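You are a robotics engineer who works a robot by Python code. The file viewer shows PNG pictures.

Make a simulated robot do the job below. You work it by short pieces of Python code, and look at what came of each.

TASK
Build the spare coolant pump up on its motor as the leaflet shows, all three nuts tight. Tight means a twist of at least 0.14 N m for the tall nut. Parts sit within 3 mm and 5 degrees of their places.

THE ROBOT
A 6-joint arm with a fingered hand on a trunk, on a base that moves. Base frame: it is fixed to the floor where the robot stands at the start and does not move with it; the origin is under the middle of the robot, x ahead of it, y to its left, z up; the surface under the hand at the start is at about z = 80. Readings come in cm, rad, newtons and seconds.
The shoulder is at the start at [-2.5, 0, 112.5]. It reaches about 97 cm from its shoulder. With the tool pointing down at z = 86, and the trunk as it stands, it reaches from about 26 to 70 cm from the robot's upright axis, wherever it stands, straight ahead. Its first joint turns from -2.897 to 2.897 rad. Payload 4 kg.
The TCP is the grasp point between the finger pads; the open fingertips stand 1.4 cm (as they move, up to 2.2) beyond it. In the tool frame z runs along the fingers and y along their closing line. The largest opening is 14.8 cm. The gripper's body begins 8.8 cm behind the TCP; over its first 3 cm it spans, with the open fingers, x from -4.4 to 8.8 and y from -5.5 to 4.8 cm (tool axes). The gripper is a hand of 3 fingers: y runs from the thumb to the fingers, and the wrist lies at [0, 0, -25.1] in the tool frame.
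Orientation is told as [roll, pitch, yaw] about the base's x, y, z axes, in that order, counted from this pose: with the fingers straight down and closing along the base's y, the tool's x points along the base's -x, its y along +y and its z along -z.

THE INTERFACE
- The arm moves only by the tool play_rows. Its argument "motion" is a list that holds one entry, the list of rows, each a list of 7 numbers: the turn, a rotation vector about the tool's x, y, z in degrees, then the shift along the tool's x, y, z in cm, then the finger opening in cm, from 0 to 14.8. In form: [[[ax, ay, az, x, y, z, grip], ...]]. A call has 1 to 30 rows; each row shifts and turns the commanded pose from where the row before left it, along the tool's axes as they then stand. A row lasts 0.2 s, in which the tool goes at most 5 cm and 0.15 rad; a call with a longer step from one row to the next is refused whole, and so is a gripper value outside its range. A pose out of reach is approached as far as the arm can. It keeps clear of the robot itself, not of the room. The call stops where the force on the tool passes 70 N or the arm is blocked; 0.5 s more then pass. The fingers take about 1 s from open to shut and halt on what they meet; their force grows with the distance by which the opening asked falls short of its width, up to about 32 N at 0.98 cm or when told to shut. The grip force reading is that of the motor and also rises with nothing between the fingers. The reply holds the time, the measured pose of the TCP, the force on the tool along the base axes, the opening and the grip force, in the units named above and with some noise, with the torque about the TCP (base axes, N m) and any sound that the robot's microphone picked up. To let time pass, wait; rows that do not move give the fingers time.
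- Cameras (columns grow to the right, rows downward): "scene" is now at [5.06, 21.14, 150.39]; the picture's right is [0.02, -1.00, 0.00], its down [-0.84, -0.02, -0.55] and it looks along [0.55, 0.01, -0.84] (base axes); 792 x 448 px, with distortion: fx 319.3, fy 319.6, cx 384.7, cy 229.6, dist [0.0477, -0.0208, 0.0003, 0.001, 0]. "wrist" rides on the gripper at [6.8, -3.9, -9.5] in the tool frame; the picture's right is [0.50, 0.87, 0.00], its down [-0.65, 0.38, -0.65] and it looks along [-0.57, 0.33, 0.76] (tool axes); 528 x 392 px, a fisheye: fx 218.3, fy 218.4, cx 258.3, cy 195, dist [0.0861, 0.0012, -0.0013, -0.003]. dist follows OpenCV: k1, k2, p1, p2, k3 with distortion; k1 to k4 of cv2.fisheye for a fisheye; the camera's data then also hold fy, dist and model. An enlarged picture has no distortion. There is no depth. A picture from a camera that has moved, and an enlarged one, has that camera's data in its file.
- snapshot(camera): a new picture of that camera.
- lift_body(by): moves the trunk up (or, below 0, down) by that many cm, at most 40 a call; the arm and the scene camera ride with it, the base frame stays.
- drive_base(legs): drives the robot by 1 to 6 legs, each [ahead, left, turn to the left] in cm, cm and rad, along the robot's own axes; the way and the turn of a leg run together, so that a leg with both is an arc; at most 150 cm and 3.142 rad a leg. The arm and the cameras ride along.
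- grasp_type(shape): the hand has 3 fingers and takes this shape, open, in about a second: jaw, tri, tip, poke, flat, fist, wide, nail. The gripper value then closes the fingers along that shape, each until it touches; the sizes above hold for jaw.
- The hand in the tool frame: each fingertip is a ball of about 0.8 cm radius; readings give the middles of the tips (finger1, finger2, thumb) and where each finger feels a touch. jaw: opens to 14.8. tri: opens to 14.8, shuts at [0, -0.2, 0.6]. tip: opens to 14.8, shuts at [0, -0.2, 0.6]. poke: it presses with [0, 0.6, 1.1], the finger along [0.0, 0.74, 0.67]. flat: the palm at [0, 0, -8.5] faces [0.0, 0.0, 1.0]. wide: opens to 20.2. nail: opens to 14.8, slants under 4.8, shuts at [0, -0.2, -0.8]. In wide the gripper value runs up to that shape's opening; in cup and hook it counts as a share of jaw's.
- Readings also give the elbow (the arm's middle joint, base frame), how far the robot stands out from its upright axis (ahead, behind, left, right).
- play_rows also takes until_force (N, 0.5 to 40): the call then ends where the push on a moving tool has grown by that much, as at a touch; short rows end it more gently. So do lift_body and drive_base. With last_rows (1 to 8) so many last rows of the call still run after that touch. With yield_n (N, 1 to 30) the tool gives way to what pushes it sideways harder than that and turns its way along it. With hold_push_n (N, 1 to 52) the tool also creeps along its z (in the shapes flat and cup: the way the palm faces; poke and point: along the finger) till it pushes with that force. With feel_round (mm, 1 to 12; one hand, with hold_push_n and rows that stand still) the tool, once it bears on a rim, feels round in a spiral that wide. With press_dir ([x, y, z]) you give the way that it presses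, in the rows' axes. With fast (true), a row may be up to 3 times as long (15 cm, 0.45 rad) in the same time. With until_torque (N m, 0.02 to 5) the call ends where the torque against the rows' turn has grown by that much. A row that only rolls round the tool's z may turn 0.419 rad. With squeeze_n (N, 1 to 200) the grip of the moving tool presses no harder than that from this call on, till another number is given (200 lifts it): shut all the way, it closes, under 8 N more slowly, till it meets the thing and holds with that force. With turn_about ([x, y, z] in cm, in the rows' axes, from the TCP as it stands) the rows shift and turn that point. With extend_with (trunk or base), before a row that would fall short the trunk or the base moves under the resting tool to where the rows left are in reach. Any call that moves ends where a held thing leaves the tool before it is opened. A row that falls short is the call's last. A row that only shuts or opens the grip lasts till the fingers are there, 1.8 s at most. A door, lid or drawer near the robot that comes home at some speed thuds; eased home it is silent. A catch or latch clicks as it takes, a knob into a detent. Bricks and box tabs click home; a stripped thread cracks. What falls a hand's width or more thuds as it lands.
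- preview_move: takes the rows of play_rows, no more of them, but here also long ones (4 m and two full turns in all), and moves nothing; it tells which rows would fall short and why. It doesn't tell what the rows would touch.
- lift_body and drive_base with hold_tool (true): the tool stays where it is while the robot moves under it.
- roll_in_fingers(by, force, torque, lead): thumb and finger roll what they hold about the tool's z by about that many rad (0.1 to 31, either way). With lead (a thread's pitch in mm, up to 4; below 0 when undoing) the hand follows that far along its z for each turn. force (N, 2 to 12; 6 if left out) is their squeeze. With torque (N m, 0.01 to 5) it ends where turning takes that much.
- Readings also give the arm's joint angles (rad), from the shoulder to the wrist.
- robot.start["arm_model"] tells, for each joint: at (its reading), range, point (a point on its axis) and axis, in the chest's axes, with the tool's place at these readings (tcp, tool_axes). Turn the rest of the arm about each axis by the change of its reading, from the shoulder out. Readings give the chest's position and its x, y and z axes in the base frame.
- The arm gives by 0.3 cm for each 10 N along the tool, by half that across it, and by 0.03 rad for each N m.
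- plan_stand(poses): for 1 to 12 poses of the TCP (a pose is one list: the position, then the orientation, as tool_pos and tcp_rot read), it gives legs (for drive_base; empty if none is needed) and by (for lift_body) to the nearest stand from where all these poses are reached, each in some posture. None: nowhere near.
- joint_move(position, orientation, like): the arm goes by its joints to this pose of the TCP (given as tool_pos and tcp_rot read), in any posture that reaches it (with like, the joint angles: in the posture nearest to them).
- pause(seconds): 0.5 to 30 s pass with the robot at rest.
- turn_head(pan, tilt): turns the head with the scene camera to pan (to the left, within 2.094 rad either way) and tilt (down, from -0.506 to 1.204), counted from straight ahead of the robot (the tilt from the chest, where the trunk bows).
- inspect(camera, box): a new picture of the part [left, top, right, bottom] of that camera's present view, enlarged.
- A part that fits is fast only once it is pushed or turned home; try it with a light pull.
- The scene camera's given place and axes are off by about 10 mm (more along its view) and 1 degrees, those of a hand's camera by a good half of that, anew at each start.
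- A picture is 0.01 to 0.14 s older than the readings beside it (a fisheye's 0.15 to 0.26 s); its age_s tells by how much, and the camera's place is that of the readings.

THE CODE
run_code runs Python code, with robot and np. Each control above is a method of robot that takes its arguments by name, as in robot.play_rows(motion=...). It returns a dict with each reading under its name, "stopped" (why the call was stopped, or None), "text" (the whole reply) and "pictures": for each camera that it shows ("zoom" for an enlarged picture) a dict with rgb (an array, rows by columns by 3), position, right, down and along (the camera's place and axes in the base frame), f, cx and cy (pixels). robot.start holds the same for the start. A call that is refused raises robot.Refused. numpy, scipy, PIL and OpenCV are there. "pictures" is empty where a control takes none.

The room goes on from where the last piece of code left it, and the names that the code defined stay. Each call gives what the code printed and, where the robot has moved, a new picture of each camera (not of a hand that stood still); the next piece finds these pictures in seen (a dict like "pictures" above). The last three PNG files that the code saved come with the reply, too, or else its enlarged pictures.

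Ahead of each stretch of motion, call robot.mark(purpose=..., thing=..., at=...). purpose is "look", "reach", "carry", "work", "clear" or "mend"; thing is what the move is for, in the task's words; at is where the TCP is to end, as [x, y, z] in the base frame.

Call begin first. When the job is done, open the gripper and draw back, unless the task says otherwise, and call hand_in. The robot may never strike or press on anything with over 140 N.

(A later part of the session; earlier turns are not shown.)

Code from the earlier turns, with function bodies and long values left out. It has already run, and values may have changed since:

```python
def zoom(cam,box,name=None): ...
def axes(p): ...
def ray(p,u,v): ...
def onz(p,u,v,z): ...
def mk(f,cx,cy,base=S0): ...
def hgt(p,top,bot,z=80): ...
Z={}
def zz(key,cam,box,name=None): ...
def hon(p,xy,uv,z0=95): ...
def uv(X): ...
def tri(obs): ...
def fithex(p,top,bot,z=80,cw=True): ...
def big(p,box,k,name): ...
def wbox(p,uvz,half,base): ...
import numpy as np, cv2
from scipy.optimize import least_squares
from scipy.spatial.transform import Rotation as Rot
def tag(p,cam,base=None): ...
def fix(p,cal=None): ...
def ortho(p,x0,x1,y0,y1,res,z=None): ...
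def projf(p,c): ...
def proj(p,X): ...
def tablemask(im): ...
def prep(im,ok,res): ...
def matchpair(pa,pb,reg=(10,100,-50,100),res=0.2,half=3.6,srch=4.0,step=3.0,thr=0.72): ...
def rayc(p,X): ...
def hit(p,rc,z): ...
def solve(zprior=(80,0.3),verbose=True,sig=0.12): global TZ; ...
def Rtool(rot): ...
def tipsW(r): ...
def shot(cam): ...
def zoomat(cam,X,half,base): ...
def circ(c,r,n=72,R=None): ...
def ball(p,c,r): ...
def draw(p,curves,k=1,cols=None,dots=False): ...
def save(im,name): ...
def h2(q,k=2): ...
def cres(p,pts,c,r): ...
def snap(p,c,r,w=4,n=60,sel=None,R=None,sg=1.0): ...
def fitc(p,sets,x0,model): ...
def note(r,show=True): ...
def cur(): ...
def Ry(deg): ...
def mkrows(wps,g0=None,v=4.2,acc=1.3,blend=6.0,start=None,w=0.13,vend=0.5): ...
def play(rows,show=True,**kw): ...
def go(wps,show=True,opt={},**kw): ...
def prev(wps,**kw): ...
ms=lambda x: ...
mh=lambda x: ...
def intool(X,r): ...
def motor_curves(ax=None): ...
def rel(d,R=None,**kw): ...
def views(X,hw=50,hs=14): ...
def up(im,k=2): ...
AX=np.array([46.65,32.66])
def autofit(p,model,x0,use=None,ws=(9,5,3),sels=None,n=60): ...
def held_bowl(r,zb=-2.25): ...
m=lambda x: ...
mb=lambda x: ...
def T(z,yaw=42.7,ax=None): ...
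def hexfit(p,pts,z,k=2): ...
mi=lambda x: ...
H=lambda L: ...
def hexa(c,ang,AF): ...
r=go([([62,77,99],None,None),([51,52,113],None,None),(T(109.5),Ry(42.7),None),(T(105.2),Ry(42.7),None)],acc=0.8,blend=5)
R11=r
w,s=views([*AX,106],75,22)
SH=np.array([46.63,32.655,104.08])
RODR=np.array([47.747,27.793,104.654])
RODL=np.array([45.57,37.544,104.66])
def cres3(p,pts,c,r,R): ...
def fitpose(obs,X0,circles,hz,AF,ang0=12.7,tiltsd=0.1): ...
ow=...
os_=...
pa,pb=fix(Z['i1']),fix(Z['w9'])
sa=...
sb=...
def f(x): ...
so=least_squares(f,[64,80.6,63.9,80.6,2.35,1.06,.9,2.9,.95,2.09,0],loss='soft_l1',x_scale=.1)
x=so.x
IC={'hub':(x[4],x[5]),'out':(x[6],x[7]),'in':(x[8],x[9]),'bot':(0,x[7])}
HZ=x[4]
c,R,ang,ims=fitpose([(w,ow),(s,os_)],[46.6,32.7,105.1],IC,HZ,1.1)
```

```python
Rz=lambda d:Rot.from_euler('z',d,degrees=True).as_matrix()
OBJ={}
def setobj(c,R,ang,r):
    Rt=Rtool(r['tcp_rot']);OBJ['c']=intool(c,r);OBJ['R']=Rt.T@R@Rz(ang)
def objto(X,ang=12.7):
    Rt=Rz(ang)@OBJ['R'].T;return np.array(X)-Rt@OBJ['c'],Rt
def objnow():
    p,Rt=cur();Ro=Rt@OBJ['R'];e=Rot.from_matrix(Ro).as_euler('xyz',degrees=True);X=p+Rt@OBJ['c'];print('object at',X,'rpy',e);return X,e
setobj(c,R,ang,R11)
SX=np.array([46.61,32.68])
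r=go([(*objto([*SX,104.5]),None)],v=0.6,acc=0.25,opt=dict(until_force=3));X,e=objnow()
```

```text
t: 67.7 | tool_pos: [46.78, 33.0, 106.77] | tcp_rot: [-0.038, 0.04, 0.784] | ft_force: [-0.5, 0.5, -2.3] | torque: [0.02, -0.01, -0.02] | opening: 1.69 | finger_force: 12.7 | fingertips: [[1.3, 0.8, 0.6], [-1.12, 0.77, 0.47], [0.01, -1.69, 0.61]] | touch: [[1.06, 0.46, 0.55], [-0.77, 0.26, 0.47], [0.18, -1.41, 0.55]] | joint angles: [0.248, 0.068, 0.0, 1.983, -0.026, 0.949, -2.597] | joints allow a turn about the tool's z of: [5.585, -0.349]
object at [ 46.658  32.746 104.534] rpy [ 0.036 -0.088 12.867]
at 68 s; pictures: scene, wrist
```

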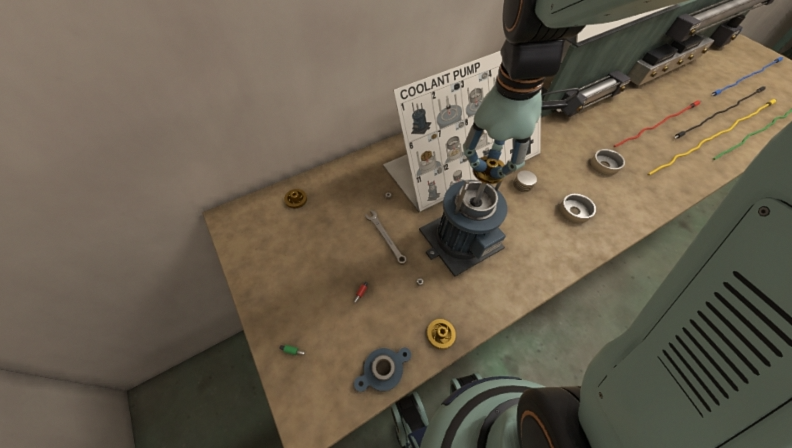

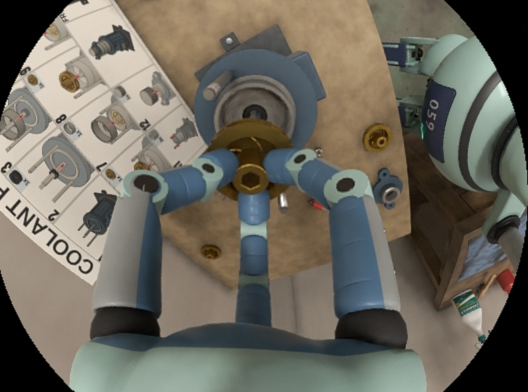

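```python
def down(z,ang=12.7,F=4,v=0.3,xy=None,**o):
    xy=SX if xy is None else xy
    X,e=cur()[0]+cur()[1]@OBJ['c'],None
    z1=max(z,X[2]-0.3)
    wp=[(*objto([*xy,z1],ang),None)]+([(*objto([*xy,z],ang),None)] if z<z1-1e-3 else [])
    r=go(wp,v=v,acc=0.25,blend=.1,opt=dict(until_force=F,**o));objnow();return r
r=down(102.9)
if not r['stopped']: r=down(101.0,F=5)
w,s=views([*AX,103],75,22);save(up(w['rgb']),'z1.png');save(up(s['rgb']),'z2.png')
```

```text
t: 69.6 | tool_pos: [46.96, 32.99, 105.2] | tcp_rot: [-0.037, 0.041, 0.787] | ft_force: [-1.0, 0.7, -0.5] | torque: [0.01, 0.05, 0.03] | opening: 1.69 | finger_force: 12.2 | fingertips: [[1.3, 0.8, 0.6], [-1.12, 0.77, 0.47], [0.01, -1.69, 0.61]] | touch: [[1.11, 0.43, 0.61], [-0.75, 0.25, 0.41], [0.21, -1.33, 0.56]] | joint angles: [0.248, 0.093, 0.0, 2.0, -0.026, 0.908, -2.595] | joints allow a turn about the tool's z of: [5.585, -0.349]
object at [ 46.836  32.735 102.964] rpy [ 0.055 -0.009 13.037]
t: 71.4 | tool_pos: [46.7, 33.08, 103.13] | tcp_rot: [-0.039, 0.038, 0.777] | ft_force: [2.6, 2.8, 0.3] | torque: [0.03, -0.05, 0.01] | opening: 1.72 | finger_force: 12.1 | fingertips: [[1.3, 0.8, 0.6], [-1.13, 0.59, 0.53], [-0.02, -1.84, 0.59]] | touch: [[1.1, 0.46, 0.52], [-0.85, 0.18, 0.41], [0.21, -1.3, 0.49]] | joint angles: [0.25, 0.113, 0.0, 2.037, -0.026, 0.848, -2.588] | joints allow a turn about the tool's z of: [5.585, -0.349]
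object at [ 46.581  32.828 100.893] rpy [ 0.049 -0.216 12.468]
at 71 s; pictures: scene, wrist, z1.png, z2.png
```

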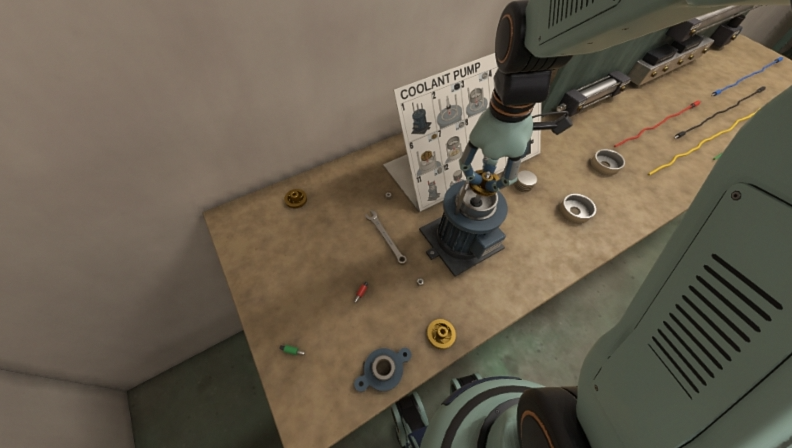

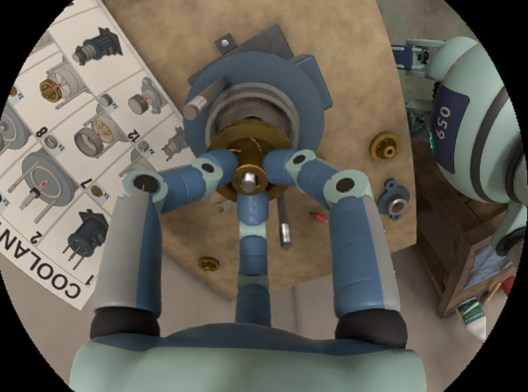

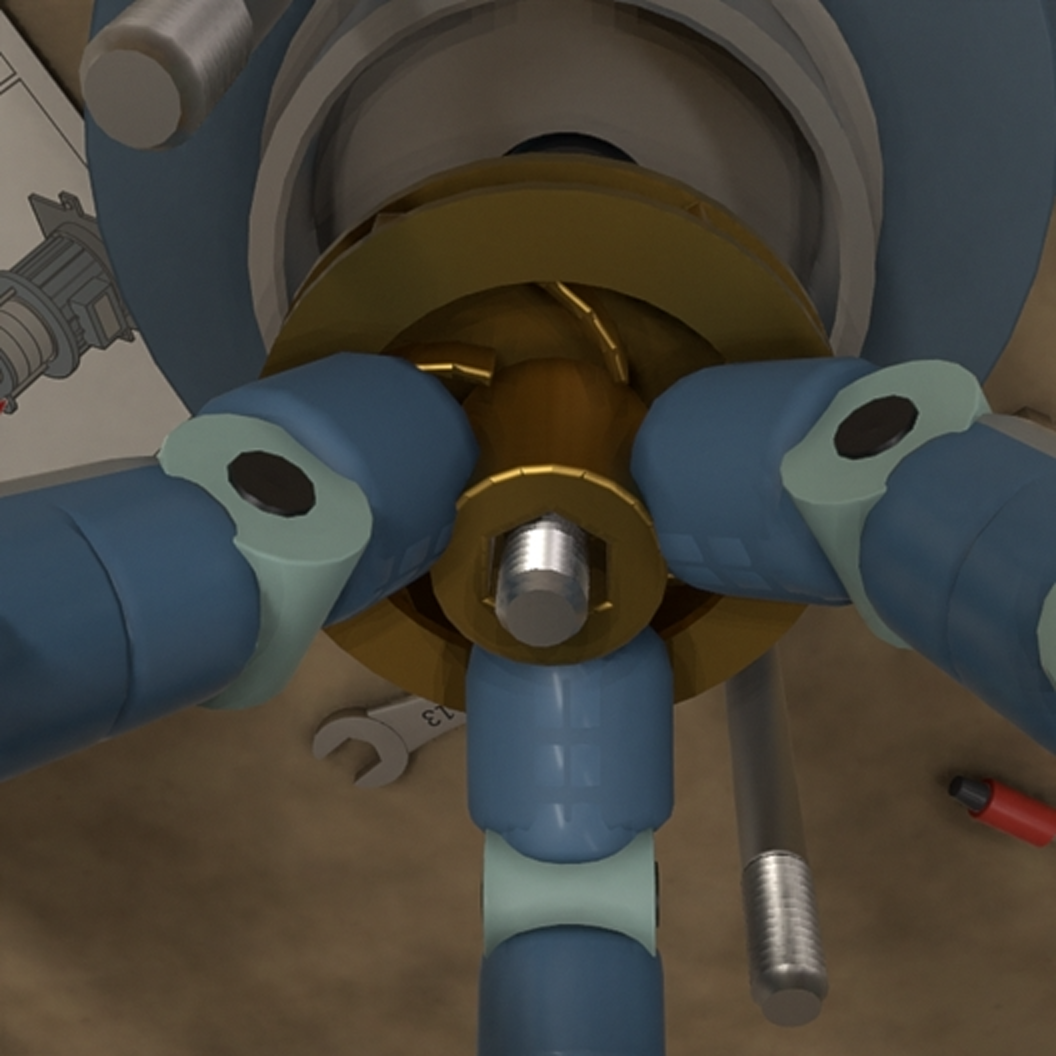

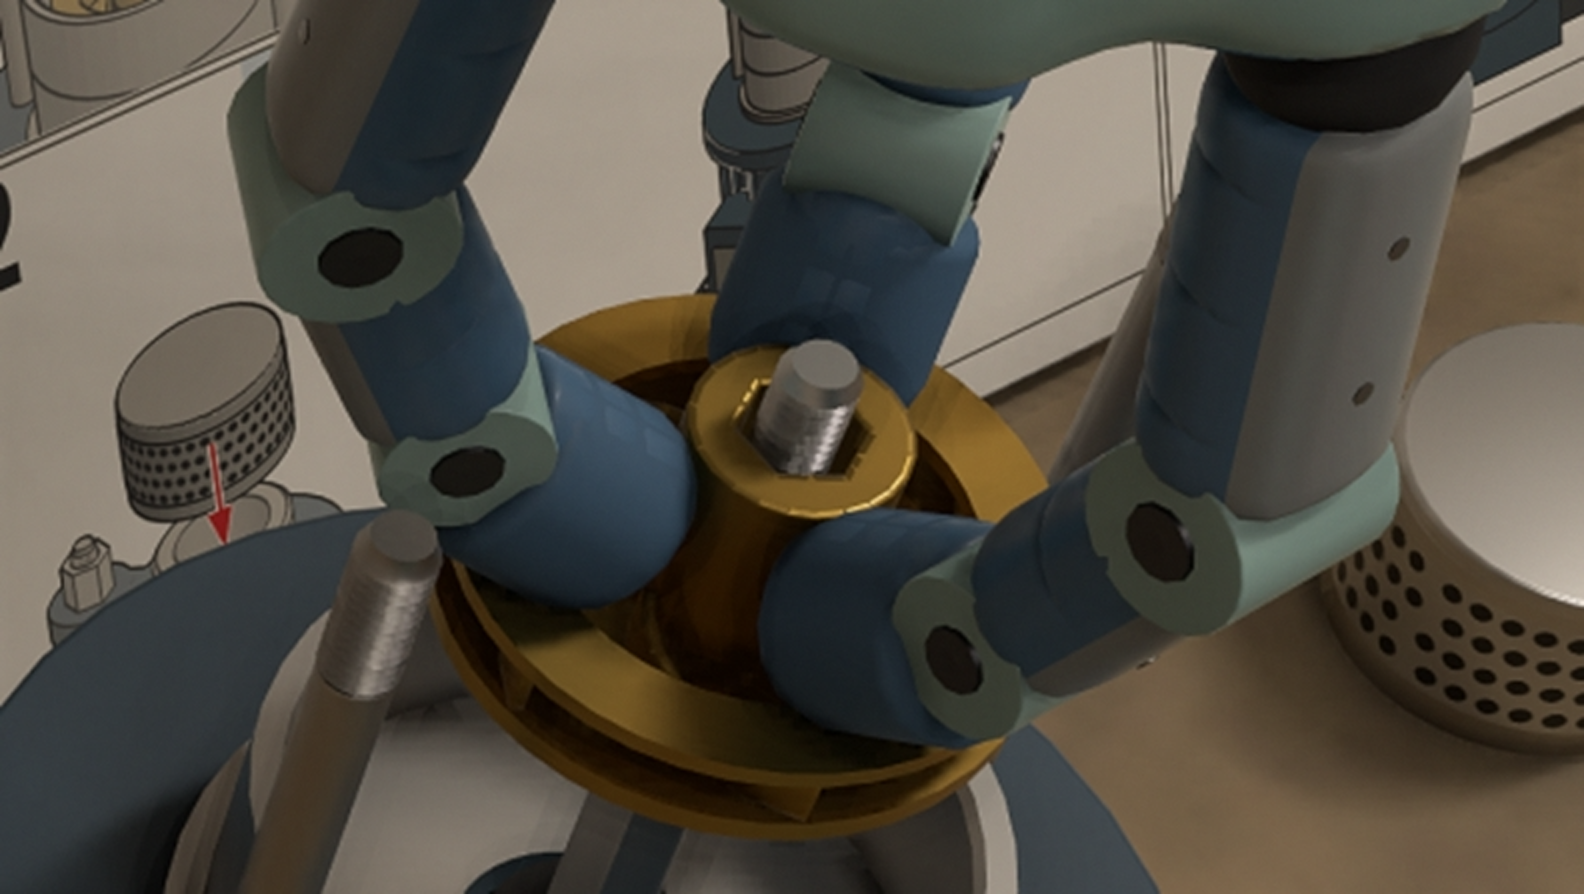

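```python
p0,_=cur()
r=go([(p0+[0.07,0.07,-0.4],None,None),(p0+[0.07,0.07,-5.7],None,None)],v=0.4,acc=0.25,blend=.1,opt=dict(until_force=6));objnow()
w,s=views([*AX,97.5],75,22);save(up(w['rgb']),'z1.png');save(up(s['rgb']),'z2.png')
```

```text
t: 75.4 | tool_pos: [46.55, 33.03, 97.75] | tcp_rot: [-0.039, 0.04, 0.777] | ft_force: [3.5, 0.0, 1.2] | torque: [-0.03, -0.03, 0.04] | opening: 1.82 | finger_force: 12.0 | fingertips: [[1.28, 0.89, 0.54], [-1.13, 0.59, 0.53], [-0.02, -1.84, 0.59]] | touch: [[1.08, 0.37, 0.51], [-0.84, 0.25, 0.53], [0.27, -1.37, 0.65]] | joint angles: [0.241, 0.209, 0.0, 2.094, -0.035, 0.696, -2.571] | joints allow a turn about the tool's z of: [5.585, -0.349] | stopped in row 16: the force on the tool changed by as much as was asked; the commanded pose now lies on the row's line, as far along as the tool got
object at [46.428 32.775 95.514] rpy [-0.012 -0.119 12.469]
at 75 s; pictures: scene, wrist, z1.png, z2.png
```

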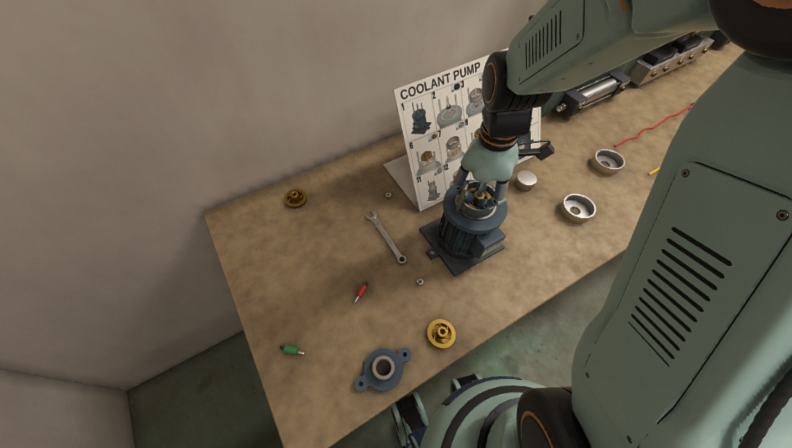

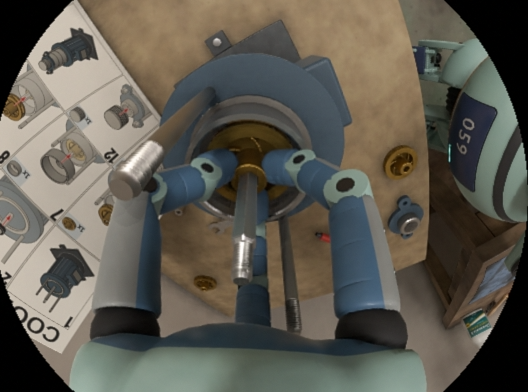

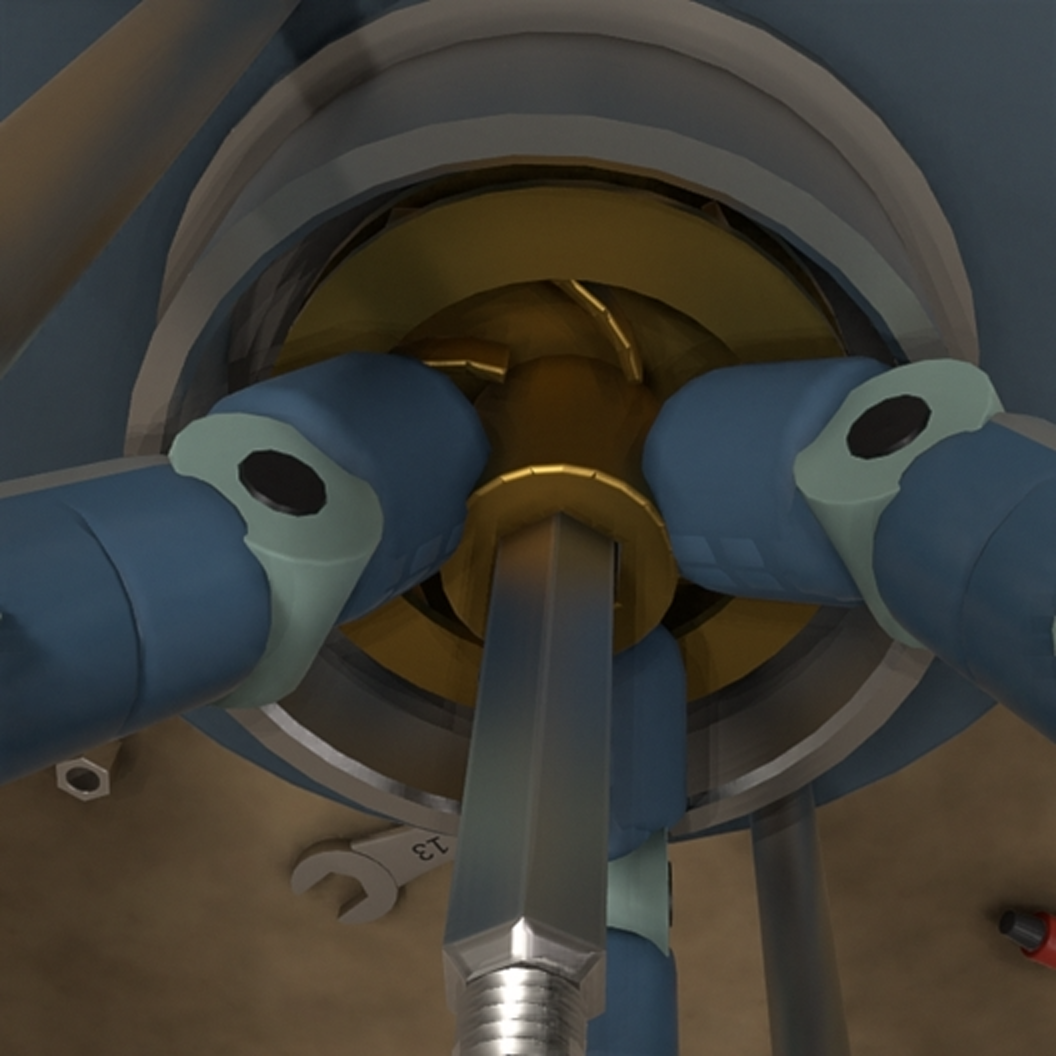

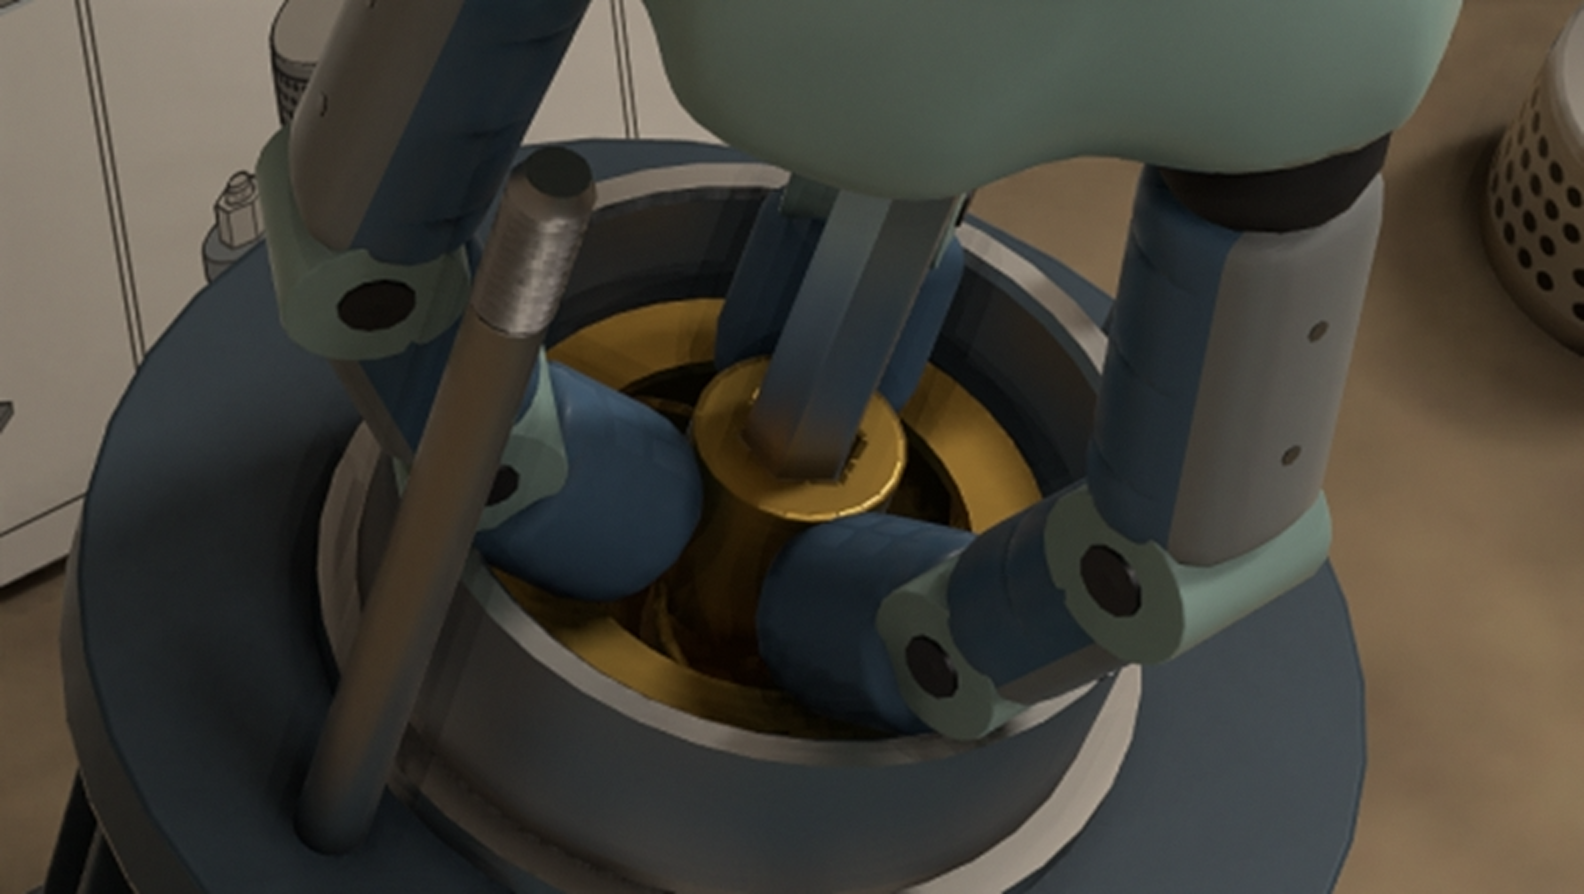

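```python
Sx=shot('scene');pm=fix(zoomat('scene',[45.9,.8,81.5],18,Sx));pr=fix(zoomat('scene',[57.5,-16.8,81.5],16,Sx))
save(np.vstack([pm['rgb'],pr['rgb']]),'z1.png')
robot.mark(purpose="clear",thing="impeller 1",at=[46.6,32.9,111])
r=play([[0,0,0,0,0,0,2.5]])
p0,_=cur()
robot.mark(purpose="reach",thing="bowl 2",at=[45.7,0.6,82.2])
r=go([([p0[0]+.05,p0[1]-.15,100.5],Ry(43.5),3.2),([p0[0]+.05,p0[1]-.15,112],Ry(42.7),4),([45.7,12,108],Ry(20),8),([45.7,0.6,95],Ry(5),10),([45.7,0.6,86],Ry(5),10)],blend=4,acc=0.9)
W12=shot('wrist');p=fix(zoomat('wrist',[45.7,0.6,81.5],66,W12));save(draw(p,[circ(*c) for c in mb([45.7,0.6,80])],k=2),'z2.png')
```

```text
t: 76.1 | tool_pos: [46.47, 32.97, 97.67] | tcp_rot: [-0.037, 0.041, 0.777] | ft_force: [0.6, -0.3, 0.6] | mean force: [1.97, -0.38, 0.79] | torque: [-0.02, -0.01, -0.01] | opening: 2.35 | finger_force: 0.1 | fingertips: [[1.54, 0.96, 0.47], [-1.24, 0.64, 0.47], [0.0, -2.12, 0.56]] | touch: [-, [-2.72, 1.4, 0.22], [0.01, -1.84, 0.72]] | joint angles: [0.243, 0.209, 0.0, 2.094, -0.033, 0.698, -2.573] | joints allow a turn about the tool's z of: [5.585, -0.349]
t: 80.4 | tool_pos: [45.61, 0.54, 85.91] | tcp_rot: [-0.003, 0.002, 0.086] | ft_force: [0.0, -0.5, -1.2] | torque: [0.01, 0.0, -0.01] | opening: 9.75 | finger_force: 0.0 | fingertips: [[5.05, 2.94, 0.58], [-4.98, 2.89, 0.6], [0.07, -5.8, 0.63]] | joint angles: [0.831, 0.808, 0.0, 1.461, 0.136, 0.785, -2.588] | joints allow a turn about the tool's z of: [5.585, -0.349]
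at 80 s; pictures: scene, wrist, z1.png, z2.png
```

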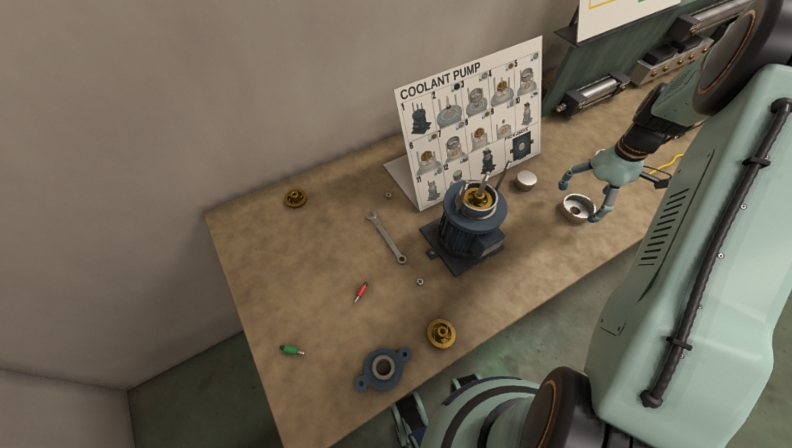

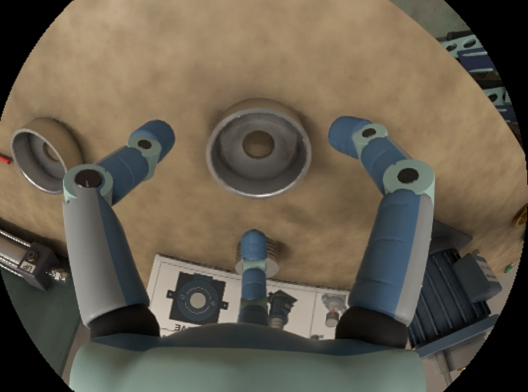

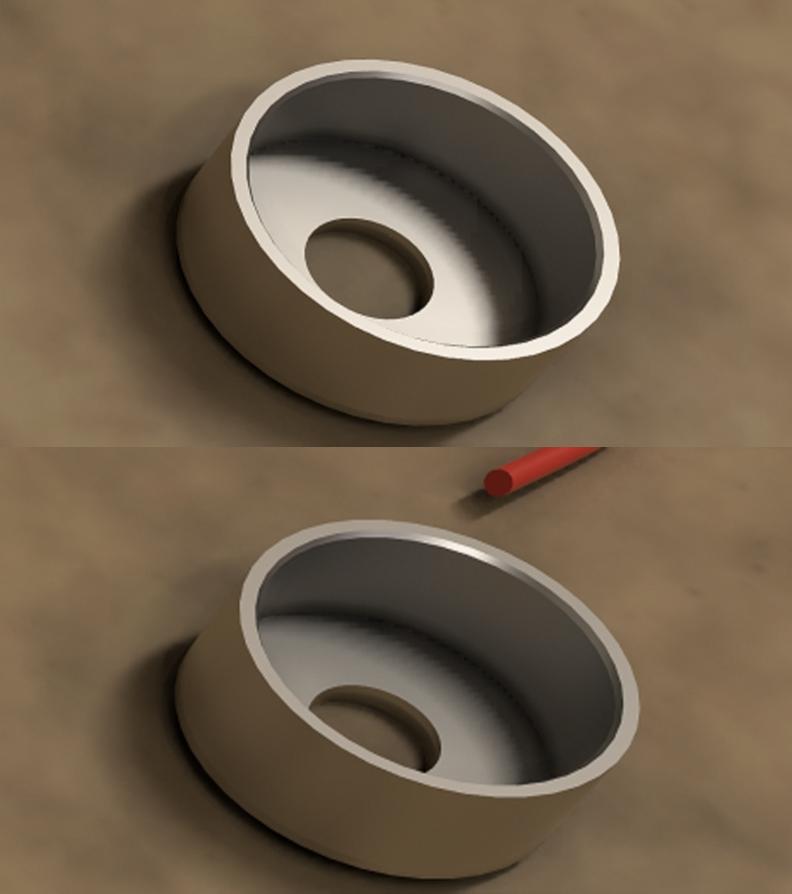

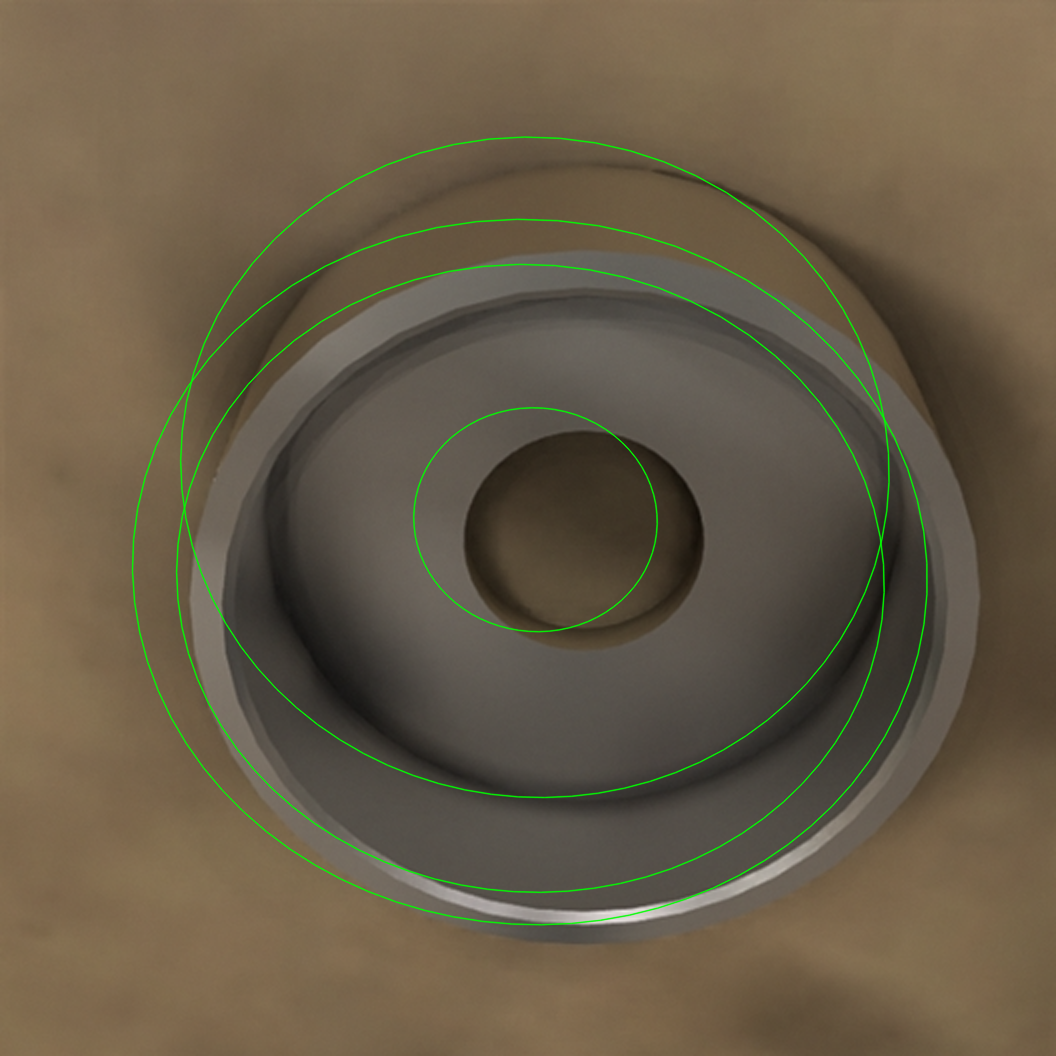

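```python
mb2=lambda x:[([x[0],x[1],82.7],x[2]),([x[0],x[1],80.5],1.3)]
x,e=fitc(p,[H([(190,600),(980,600),(585,250),(590,943)]),H([(464,540),(704,540),(585,430),(585,651)])],[45.7,1.1,3.8],mb2);print(x,e);B2=x[:2]
xr,e=fitc(pr,[[(239,158),(370,72),(640,258),(505,351)]],[57.5,-16.8],lambda x:[([x[0],x[1],82.7],3.8)]);print('bowl 3',xr,e)
Sx=shot('scene');s=fix(zoomat('scene',[*AX,97],22,Sx))
ZF=94.66
save(draw(s,[circ([*SX,ZF+2.7],3.8),circ([*SX,ZF+.8+2.33],1.06),circ([*SX,ZF+.8+.88],2.09)],k=2),'z1.png')
```

```text
[45.625  1.184  3.811] 0.10378334492815192
bowl 3 [ 56.859 -16.379] 0.5351396105782239
at 80 s; pictures: z1.png
```

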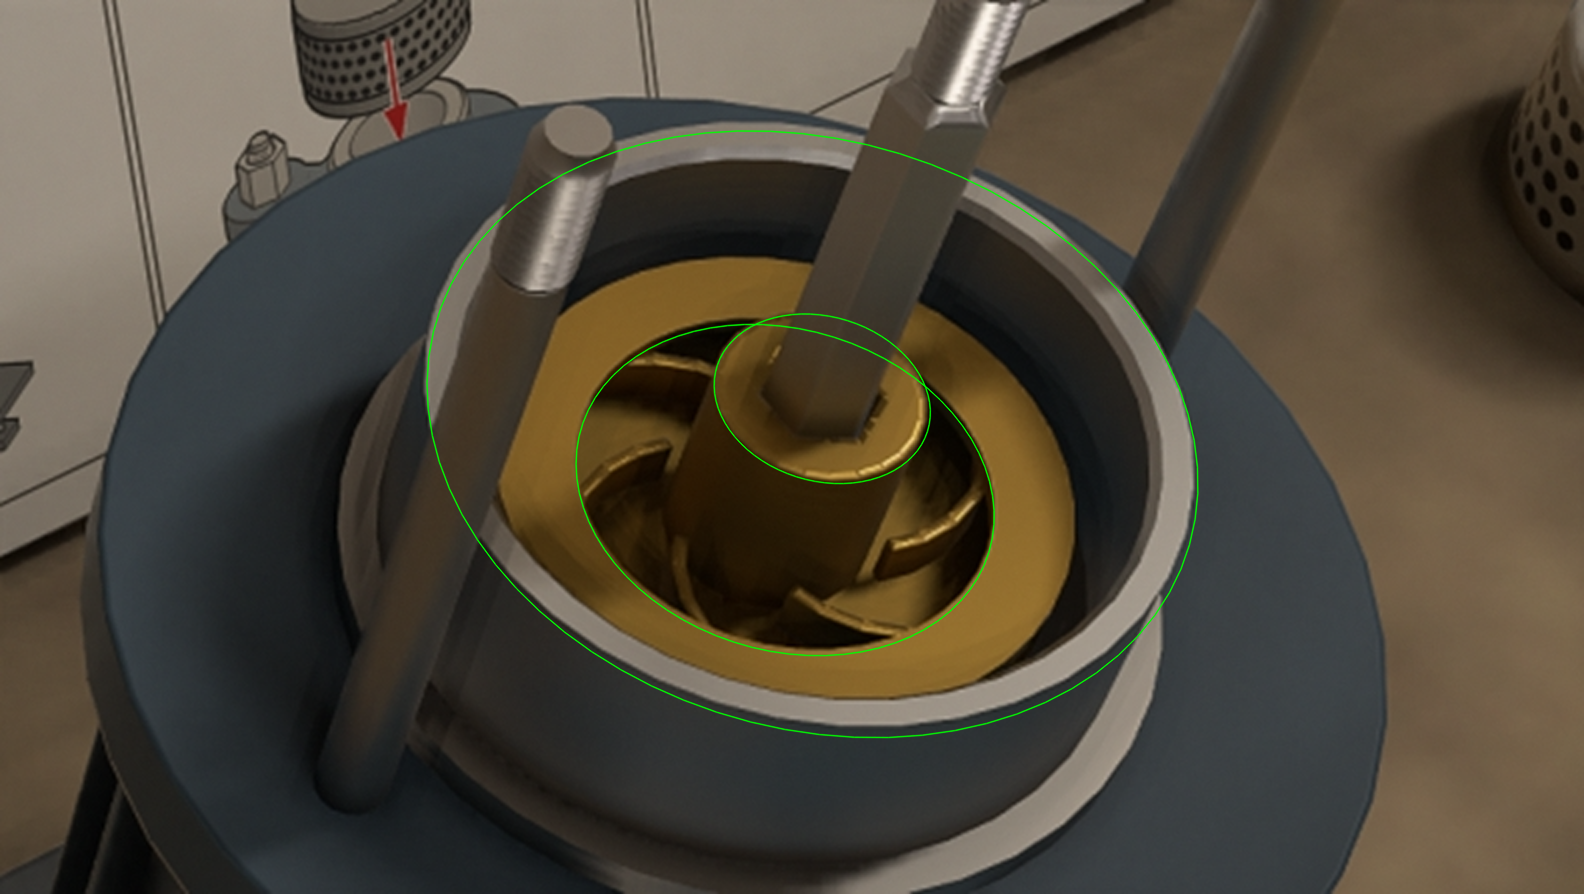

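```python
r=go([([*B2,84],Ry(5),9.2),([*B2,82.25],Ry(5),9.0)],v=1.5,acc=0.6,blend=1)
r=play([[0,0,0,0,0,0,0]],squeeze_n=12)
zg=r['tool_pos'][2]
robot.mark(purpose="carry",thing="bowl 2",at=[*SX,99.3])
HELD=np.array([0.05,-0.04,zg-80]);AX=np.array([46.66,32.68])
r=go([([*B2,98],None,None),([46,14,111],Ry(20),None),(T(110.0),Ry(42.7),None),(T(105.6),Ry(42.7),None)],acc=0.8,blend=5)
p0,_=cur();print('err',p0-T(105.6))
R13=r;w,s=views([*AX,106.5],85,26);save(up(w['rgb']),'z1.png');save(up(s['rgb']),'z2.png')
```

```text
t: 81.6 | tool_pos: [45.74, 1.23, 82.34] | tcp_rot: [-0.003, 0.002, 0.086] | ft_force: [0.3, -0.3, 0.5] | torque: [0.06, 0.0, 0.0] | opening: 8.91 | finger_force: 0.0 | fingertips: [[4.5, 2.53, 0.64], [-4.46, 2.62, 0.61], [0.02, -5.28, 0.6]] | joint angles: [0.815, 0.866, 0.0, 1.471, 0.143, 0.717, -2.587] | joints allow a turn about the tool's z of: [5.585, -0.349]
t: 82.9 | tool_pos: [45.72, 1.19, 82.35] | tcp_rot: [-0.003, 0.002, 0.086] | ft_force: [0.3, -0.4, 0.4] | mean force: [-0.09, -0.19, -0.05] | torque: [0.01, 0.04, 0.0] | opening: 7.12 | finger_force: 11.9 | fingertips: [[3.8, 2.22, 0.53], [-3.78, 2.06, 0.55], [-0.04, -4.32, 0.58]] | touch: [[3.31, 1.85, 0.61], [-3.14, 1.84, 0.57], [-0.03, -3.85, 0.56]] | joint angles: [0.815, 0.866, 0.0, 1.471, 0.143, 0.717, -2.587] | joints allow a turn about the tool's z of: [5.585, -0.349]
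t: 87.2 | tool_pos: [46.58, 32.68, 107.98] | tcp_rot: [-0.002, -0.009, 0.746] | ft_force: [0.4, -0.3, -3.5] | torque: [0.0, 0.01, -0.04] | opening: 6.98 | finger_force: 11.8 | fingertips: [[3.74, 2.22, 0.62], [-3.55, 2.11, 0.61], [0.05, -4.28, 0.55]] | touch: [[3.29, 2.03, 0.6], [-3.1, 2.05, 0.53], [0.1, -3.81, 0.57]] | joint angles: [0.3, 0.054, 0.0, 1.963, 0.054, 0.991, -2.655] | joints allow a turn about the tool's z of: [5.585, -0.349]
err [-0.09  -0.063  0.03 ]
at 87 s; pictures: scene, wrist, z1.png, z2.png
```

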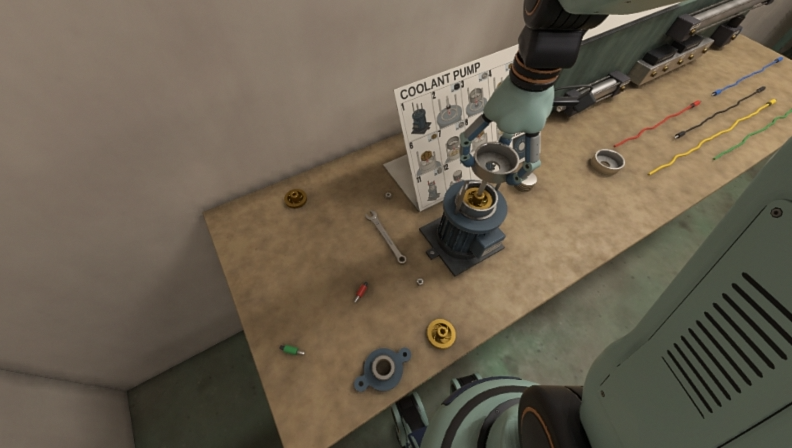

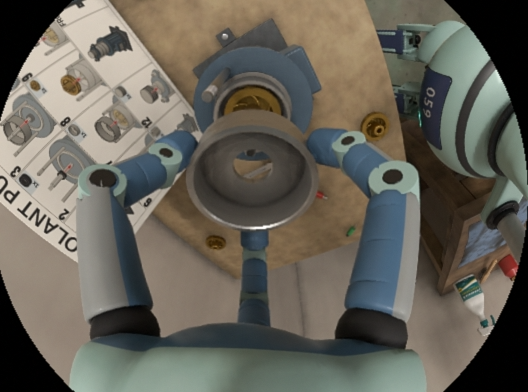

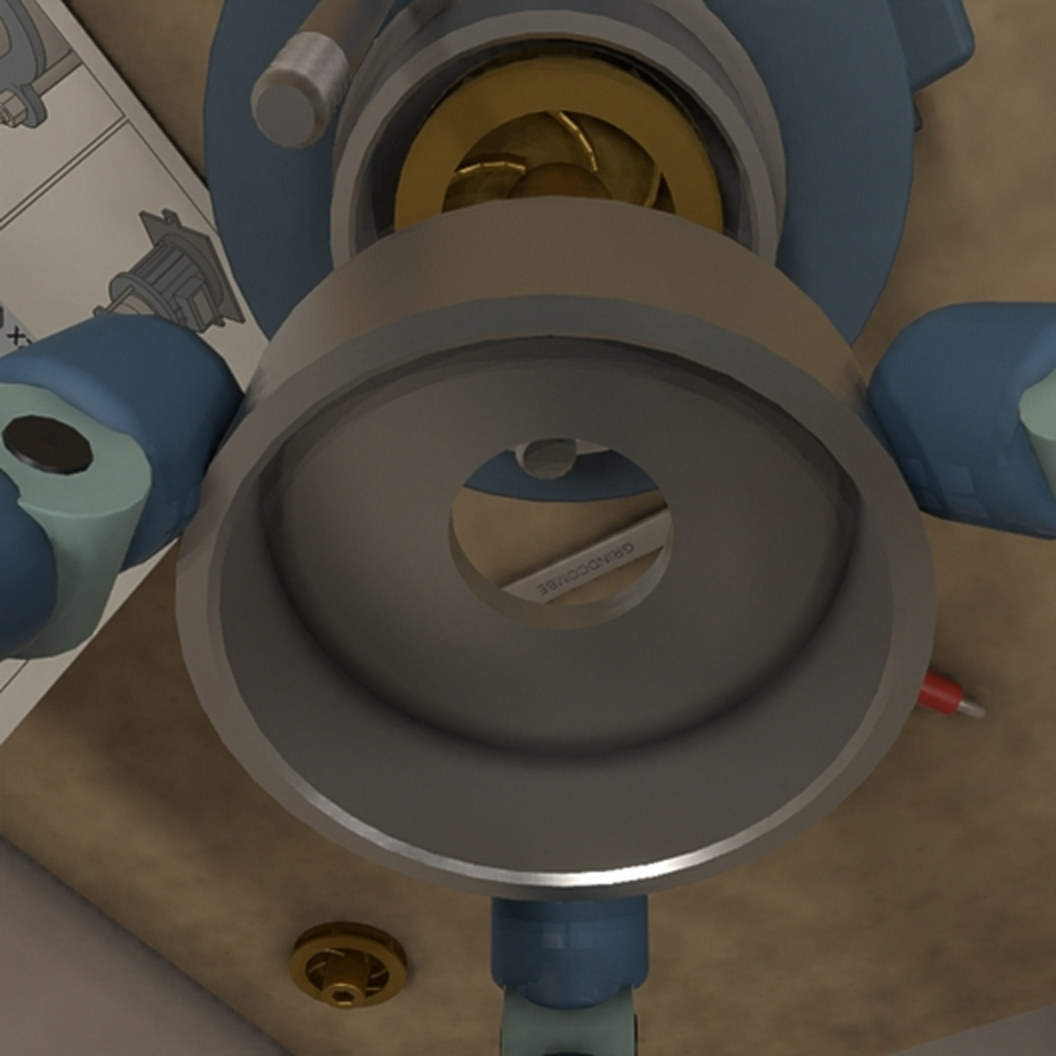

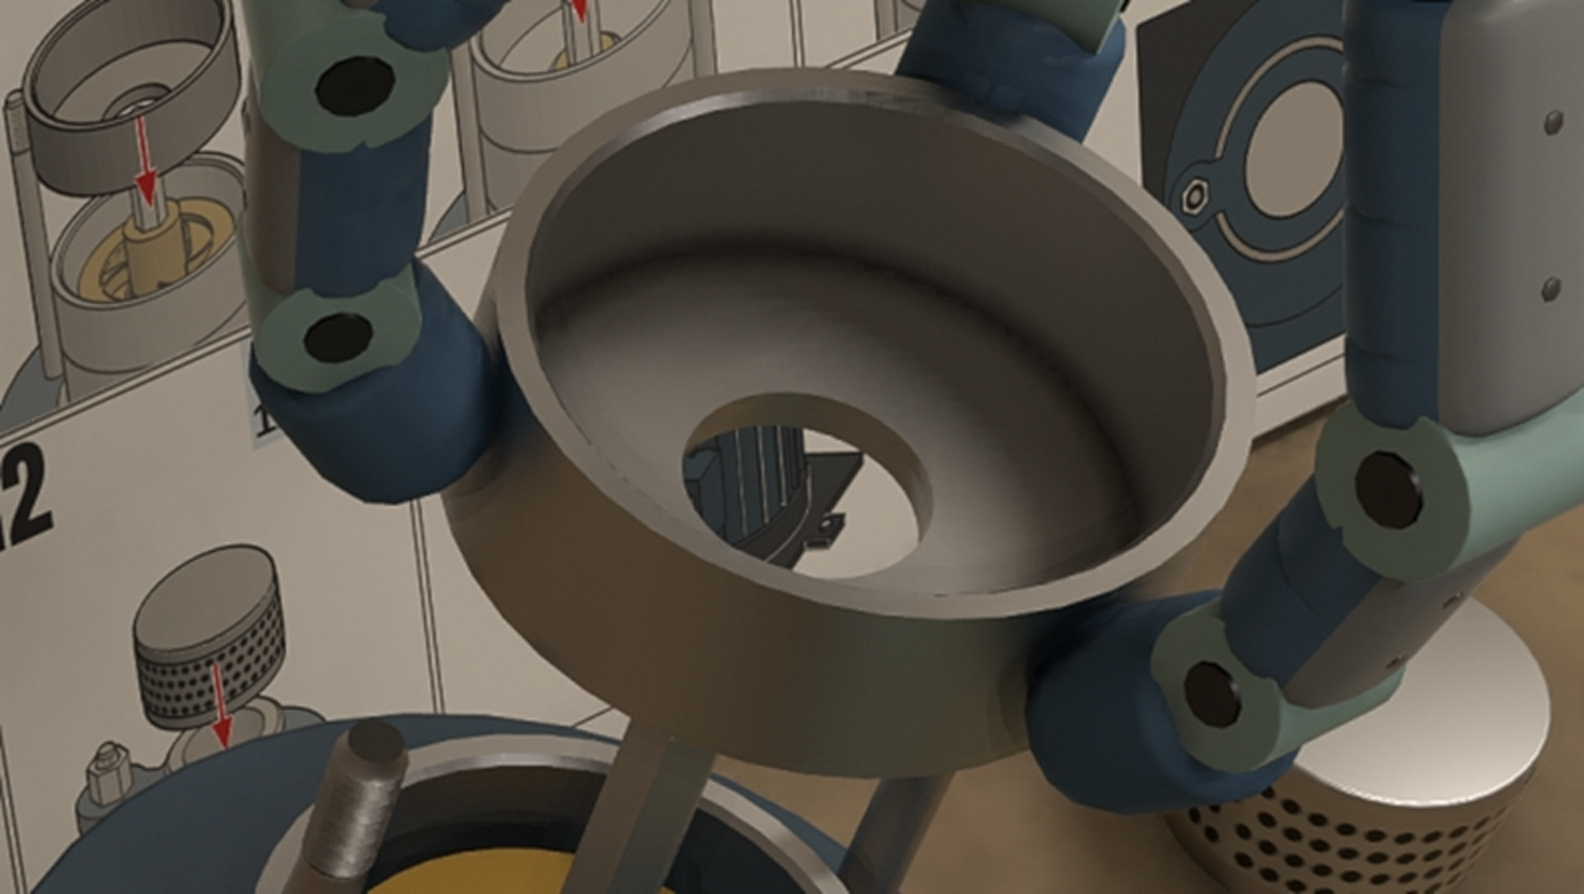

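```python
BC={'rim':(2.7,3.81),'hole':(.5,1.3),'low':(.3,3.81)}
ow={'rim':[(175,585),(936,590),(555,294),(560,898),(280,803),(840,800)],'hole':[(448,530),(675,535),(560,437),(562,629)],'low':[(560,196)]}
os_={'rim':[(495,290),(810,68),(1256,395),(940,618),(1150,190),(620,527)],'hole':[(682,470),(790,391),(933,500),(830,579)],'low':[(885,778),(600,703)]}
c,R,_,ims=fitpose([(w,ow),(s,os_)],[46.6,32.7,105.6],BC,2.7,1.1)
print('rods',tri([(w,h2((282,112))),(s,h2((1,1)))])[1] if 0 else '', proj(w,[RODR,SH])*2+.5,proj(s,[RODL])*2+.5)
setobj(c,R,12.7,R13);print(OBJ['c'])
r=down(98.0,v=0.5)
w,s=views([*AX,99],85,26);save(up(w['rgb']),'z1.png');save(up(s['rgb']),'z2.png')
```

```text
base [ 46.347  32.717 105.771] top [ 46.326  32.697 108.471] tilt deg [ 0.425 -0.439] hex 12.7 AF 1.1 res 0.45
rods  [[285.596 105.729]
 [543.699 445.354]] [[374.764 741.918]]
[0.166 0.19  2.207]
t: 91.2 | tool_pos: [46.75, 32.64, 100.23] | tcp_rot: [0.003, 0.002, 0.744] | ft_force: [0.8, 0.5, -2.5] | torque: [0.02, -0.05, 0.01] | opening: 6.99 | finger_force: 12.5 | fingertips: [[3.7, 2.3, 0.62], [-3.66, 2.15, 0.55], [0.05, -4.28, 0.55]] | touch: [[3.36, 2.0, 0.6], [-3.09, 1.96, 0.6], [-0.06, -3.75, 0.62]] | joint angles: [0.284, 0.18, 0.0, 2.046, 0.049, 0.791, -2.644] | joints allow a turn about the tool's z of: [5.585, -0.349]
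object at [46.491 32.669 98.024] rpy [ 0.25   0.167 12.585]
at 91 s; pictures: scene, wrist, z1.png, z2.png
```

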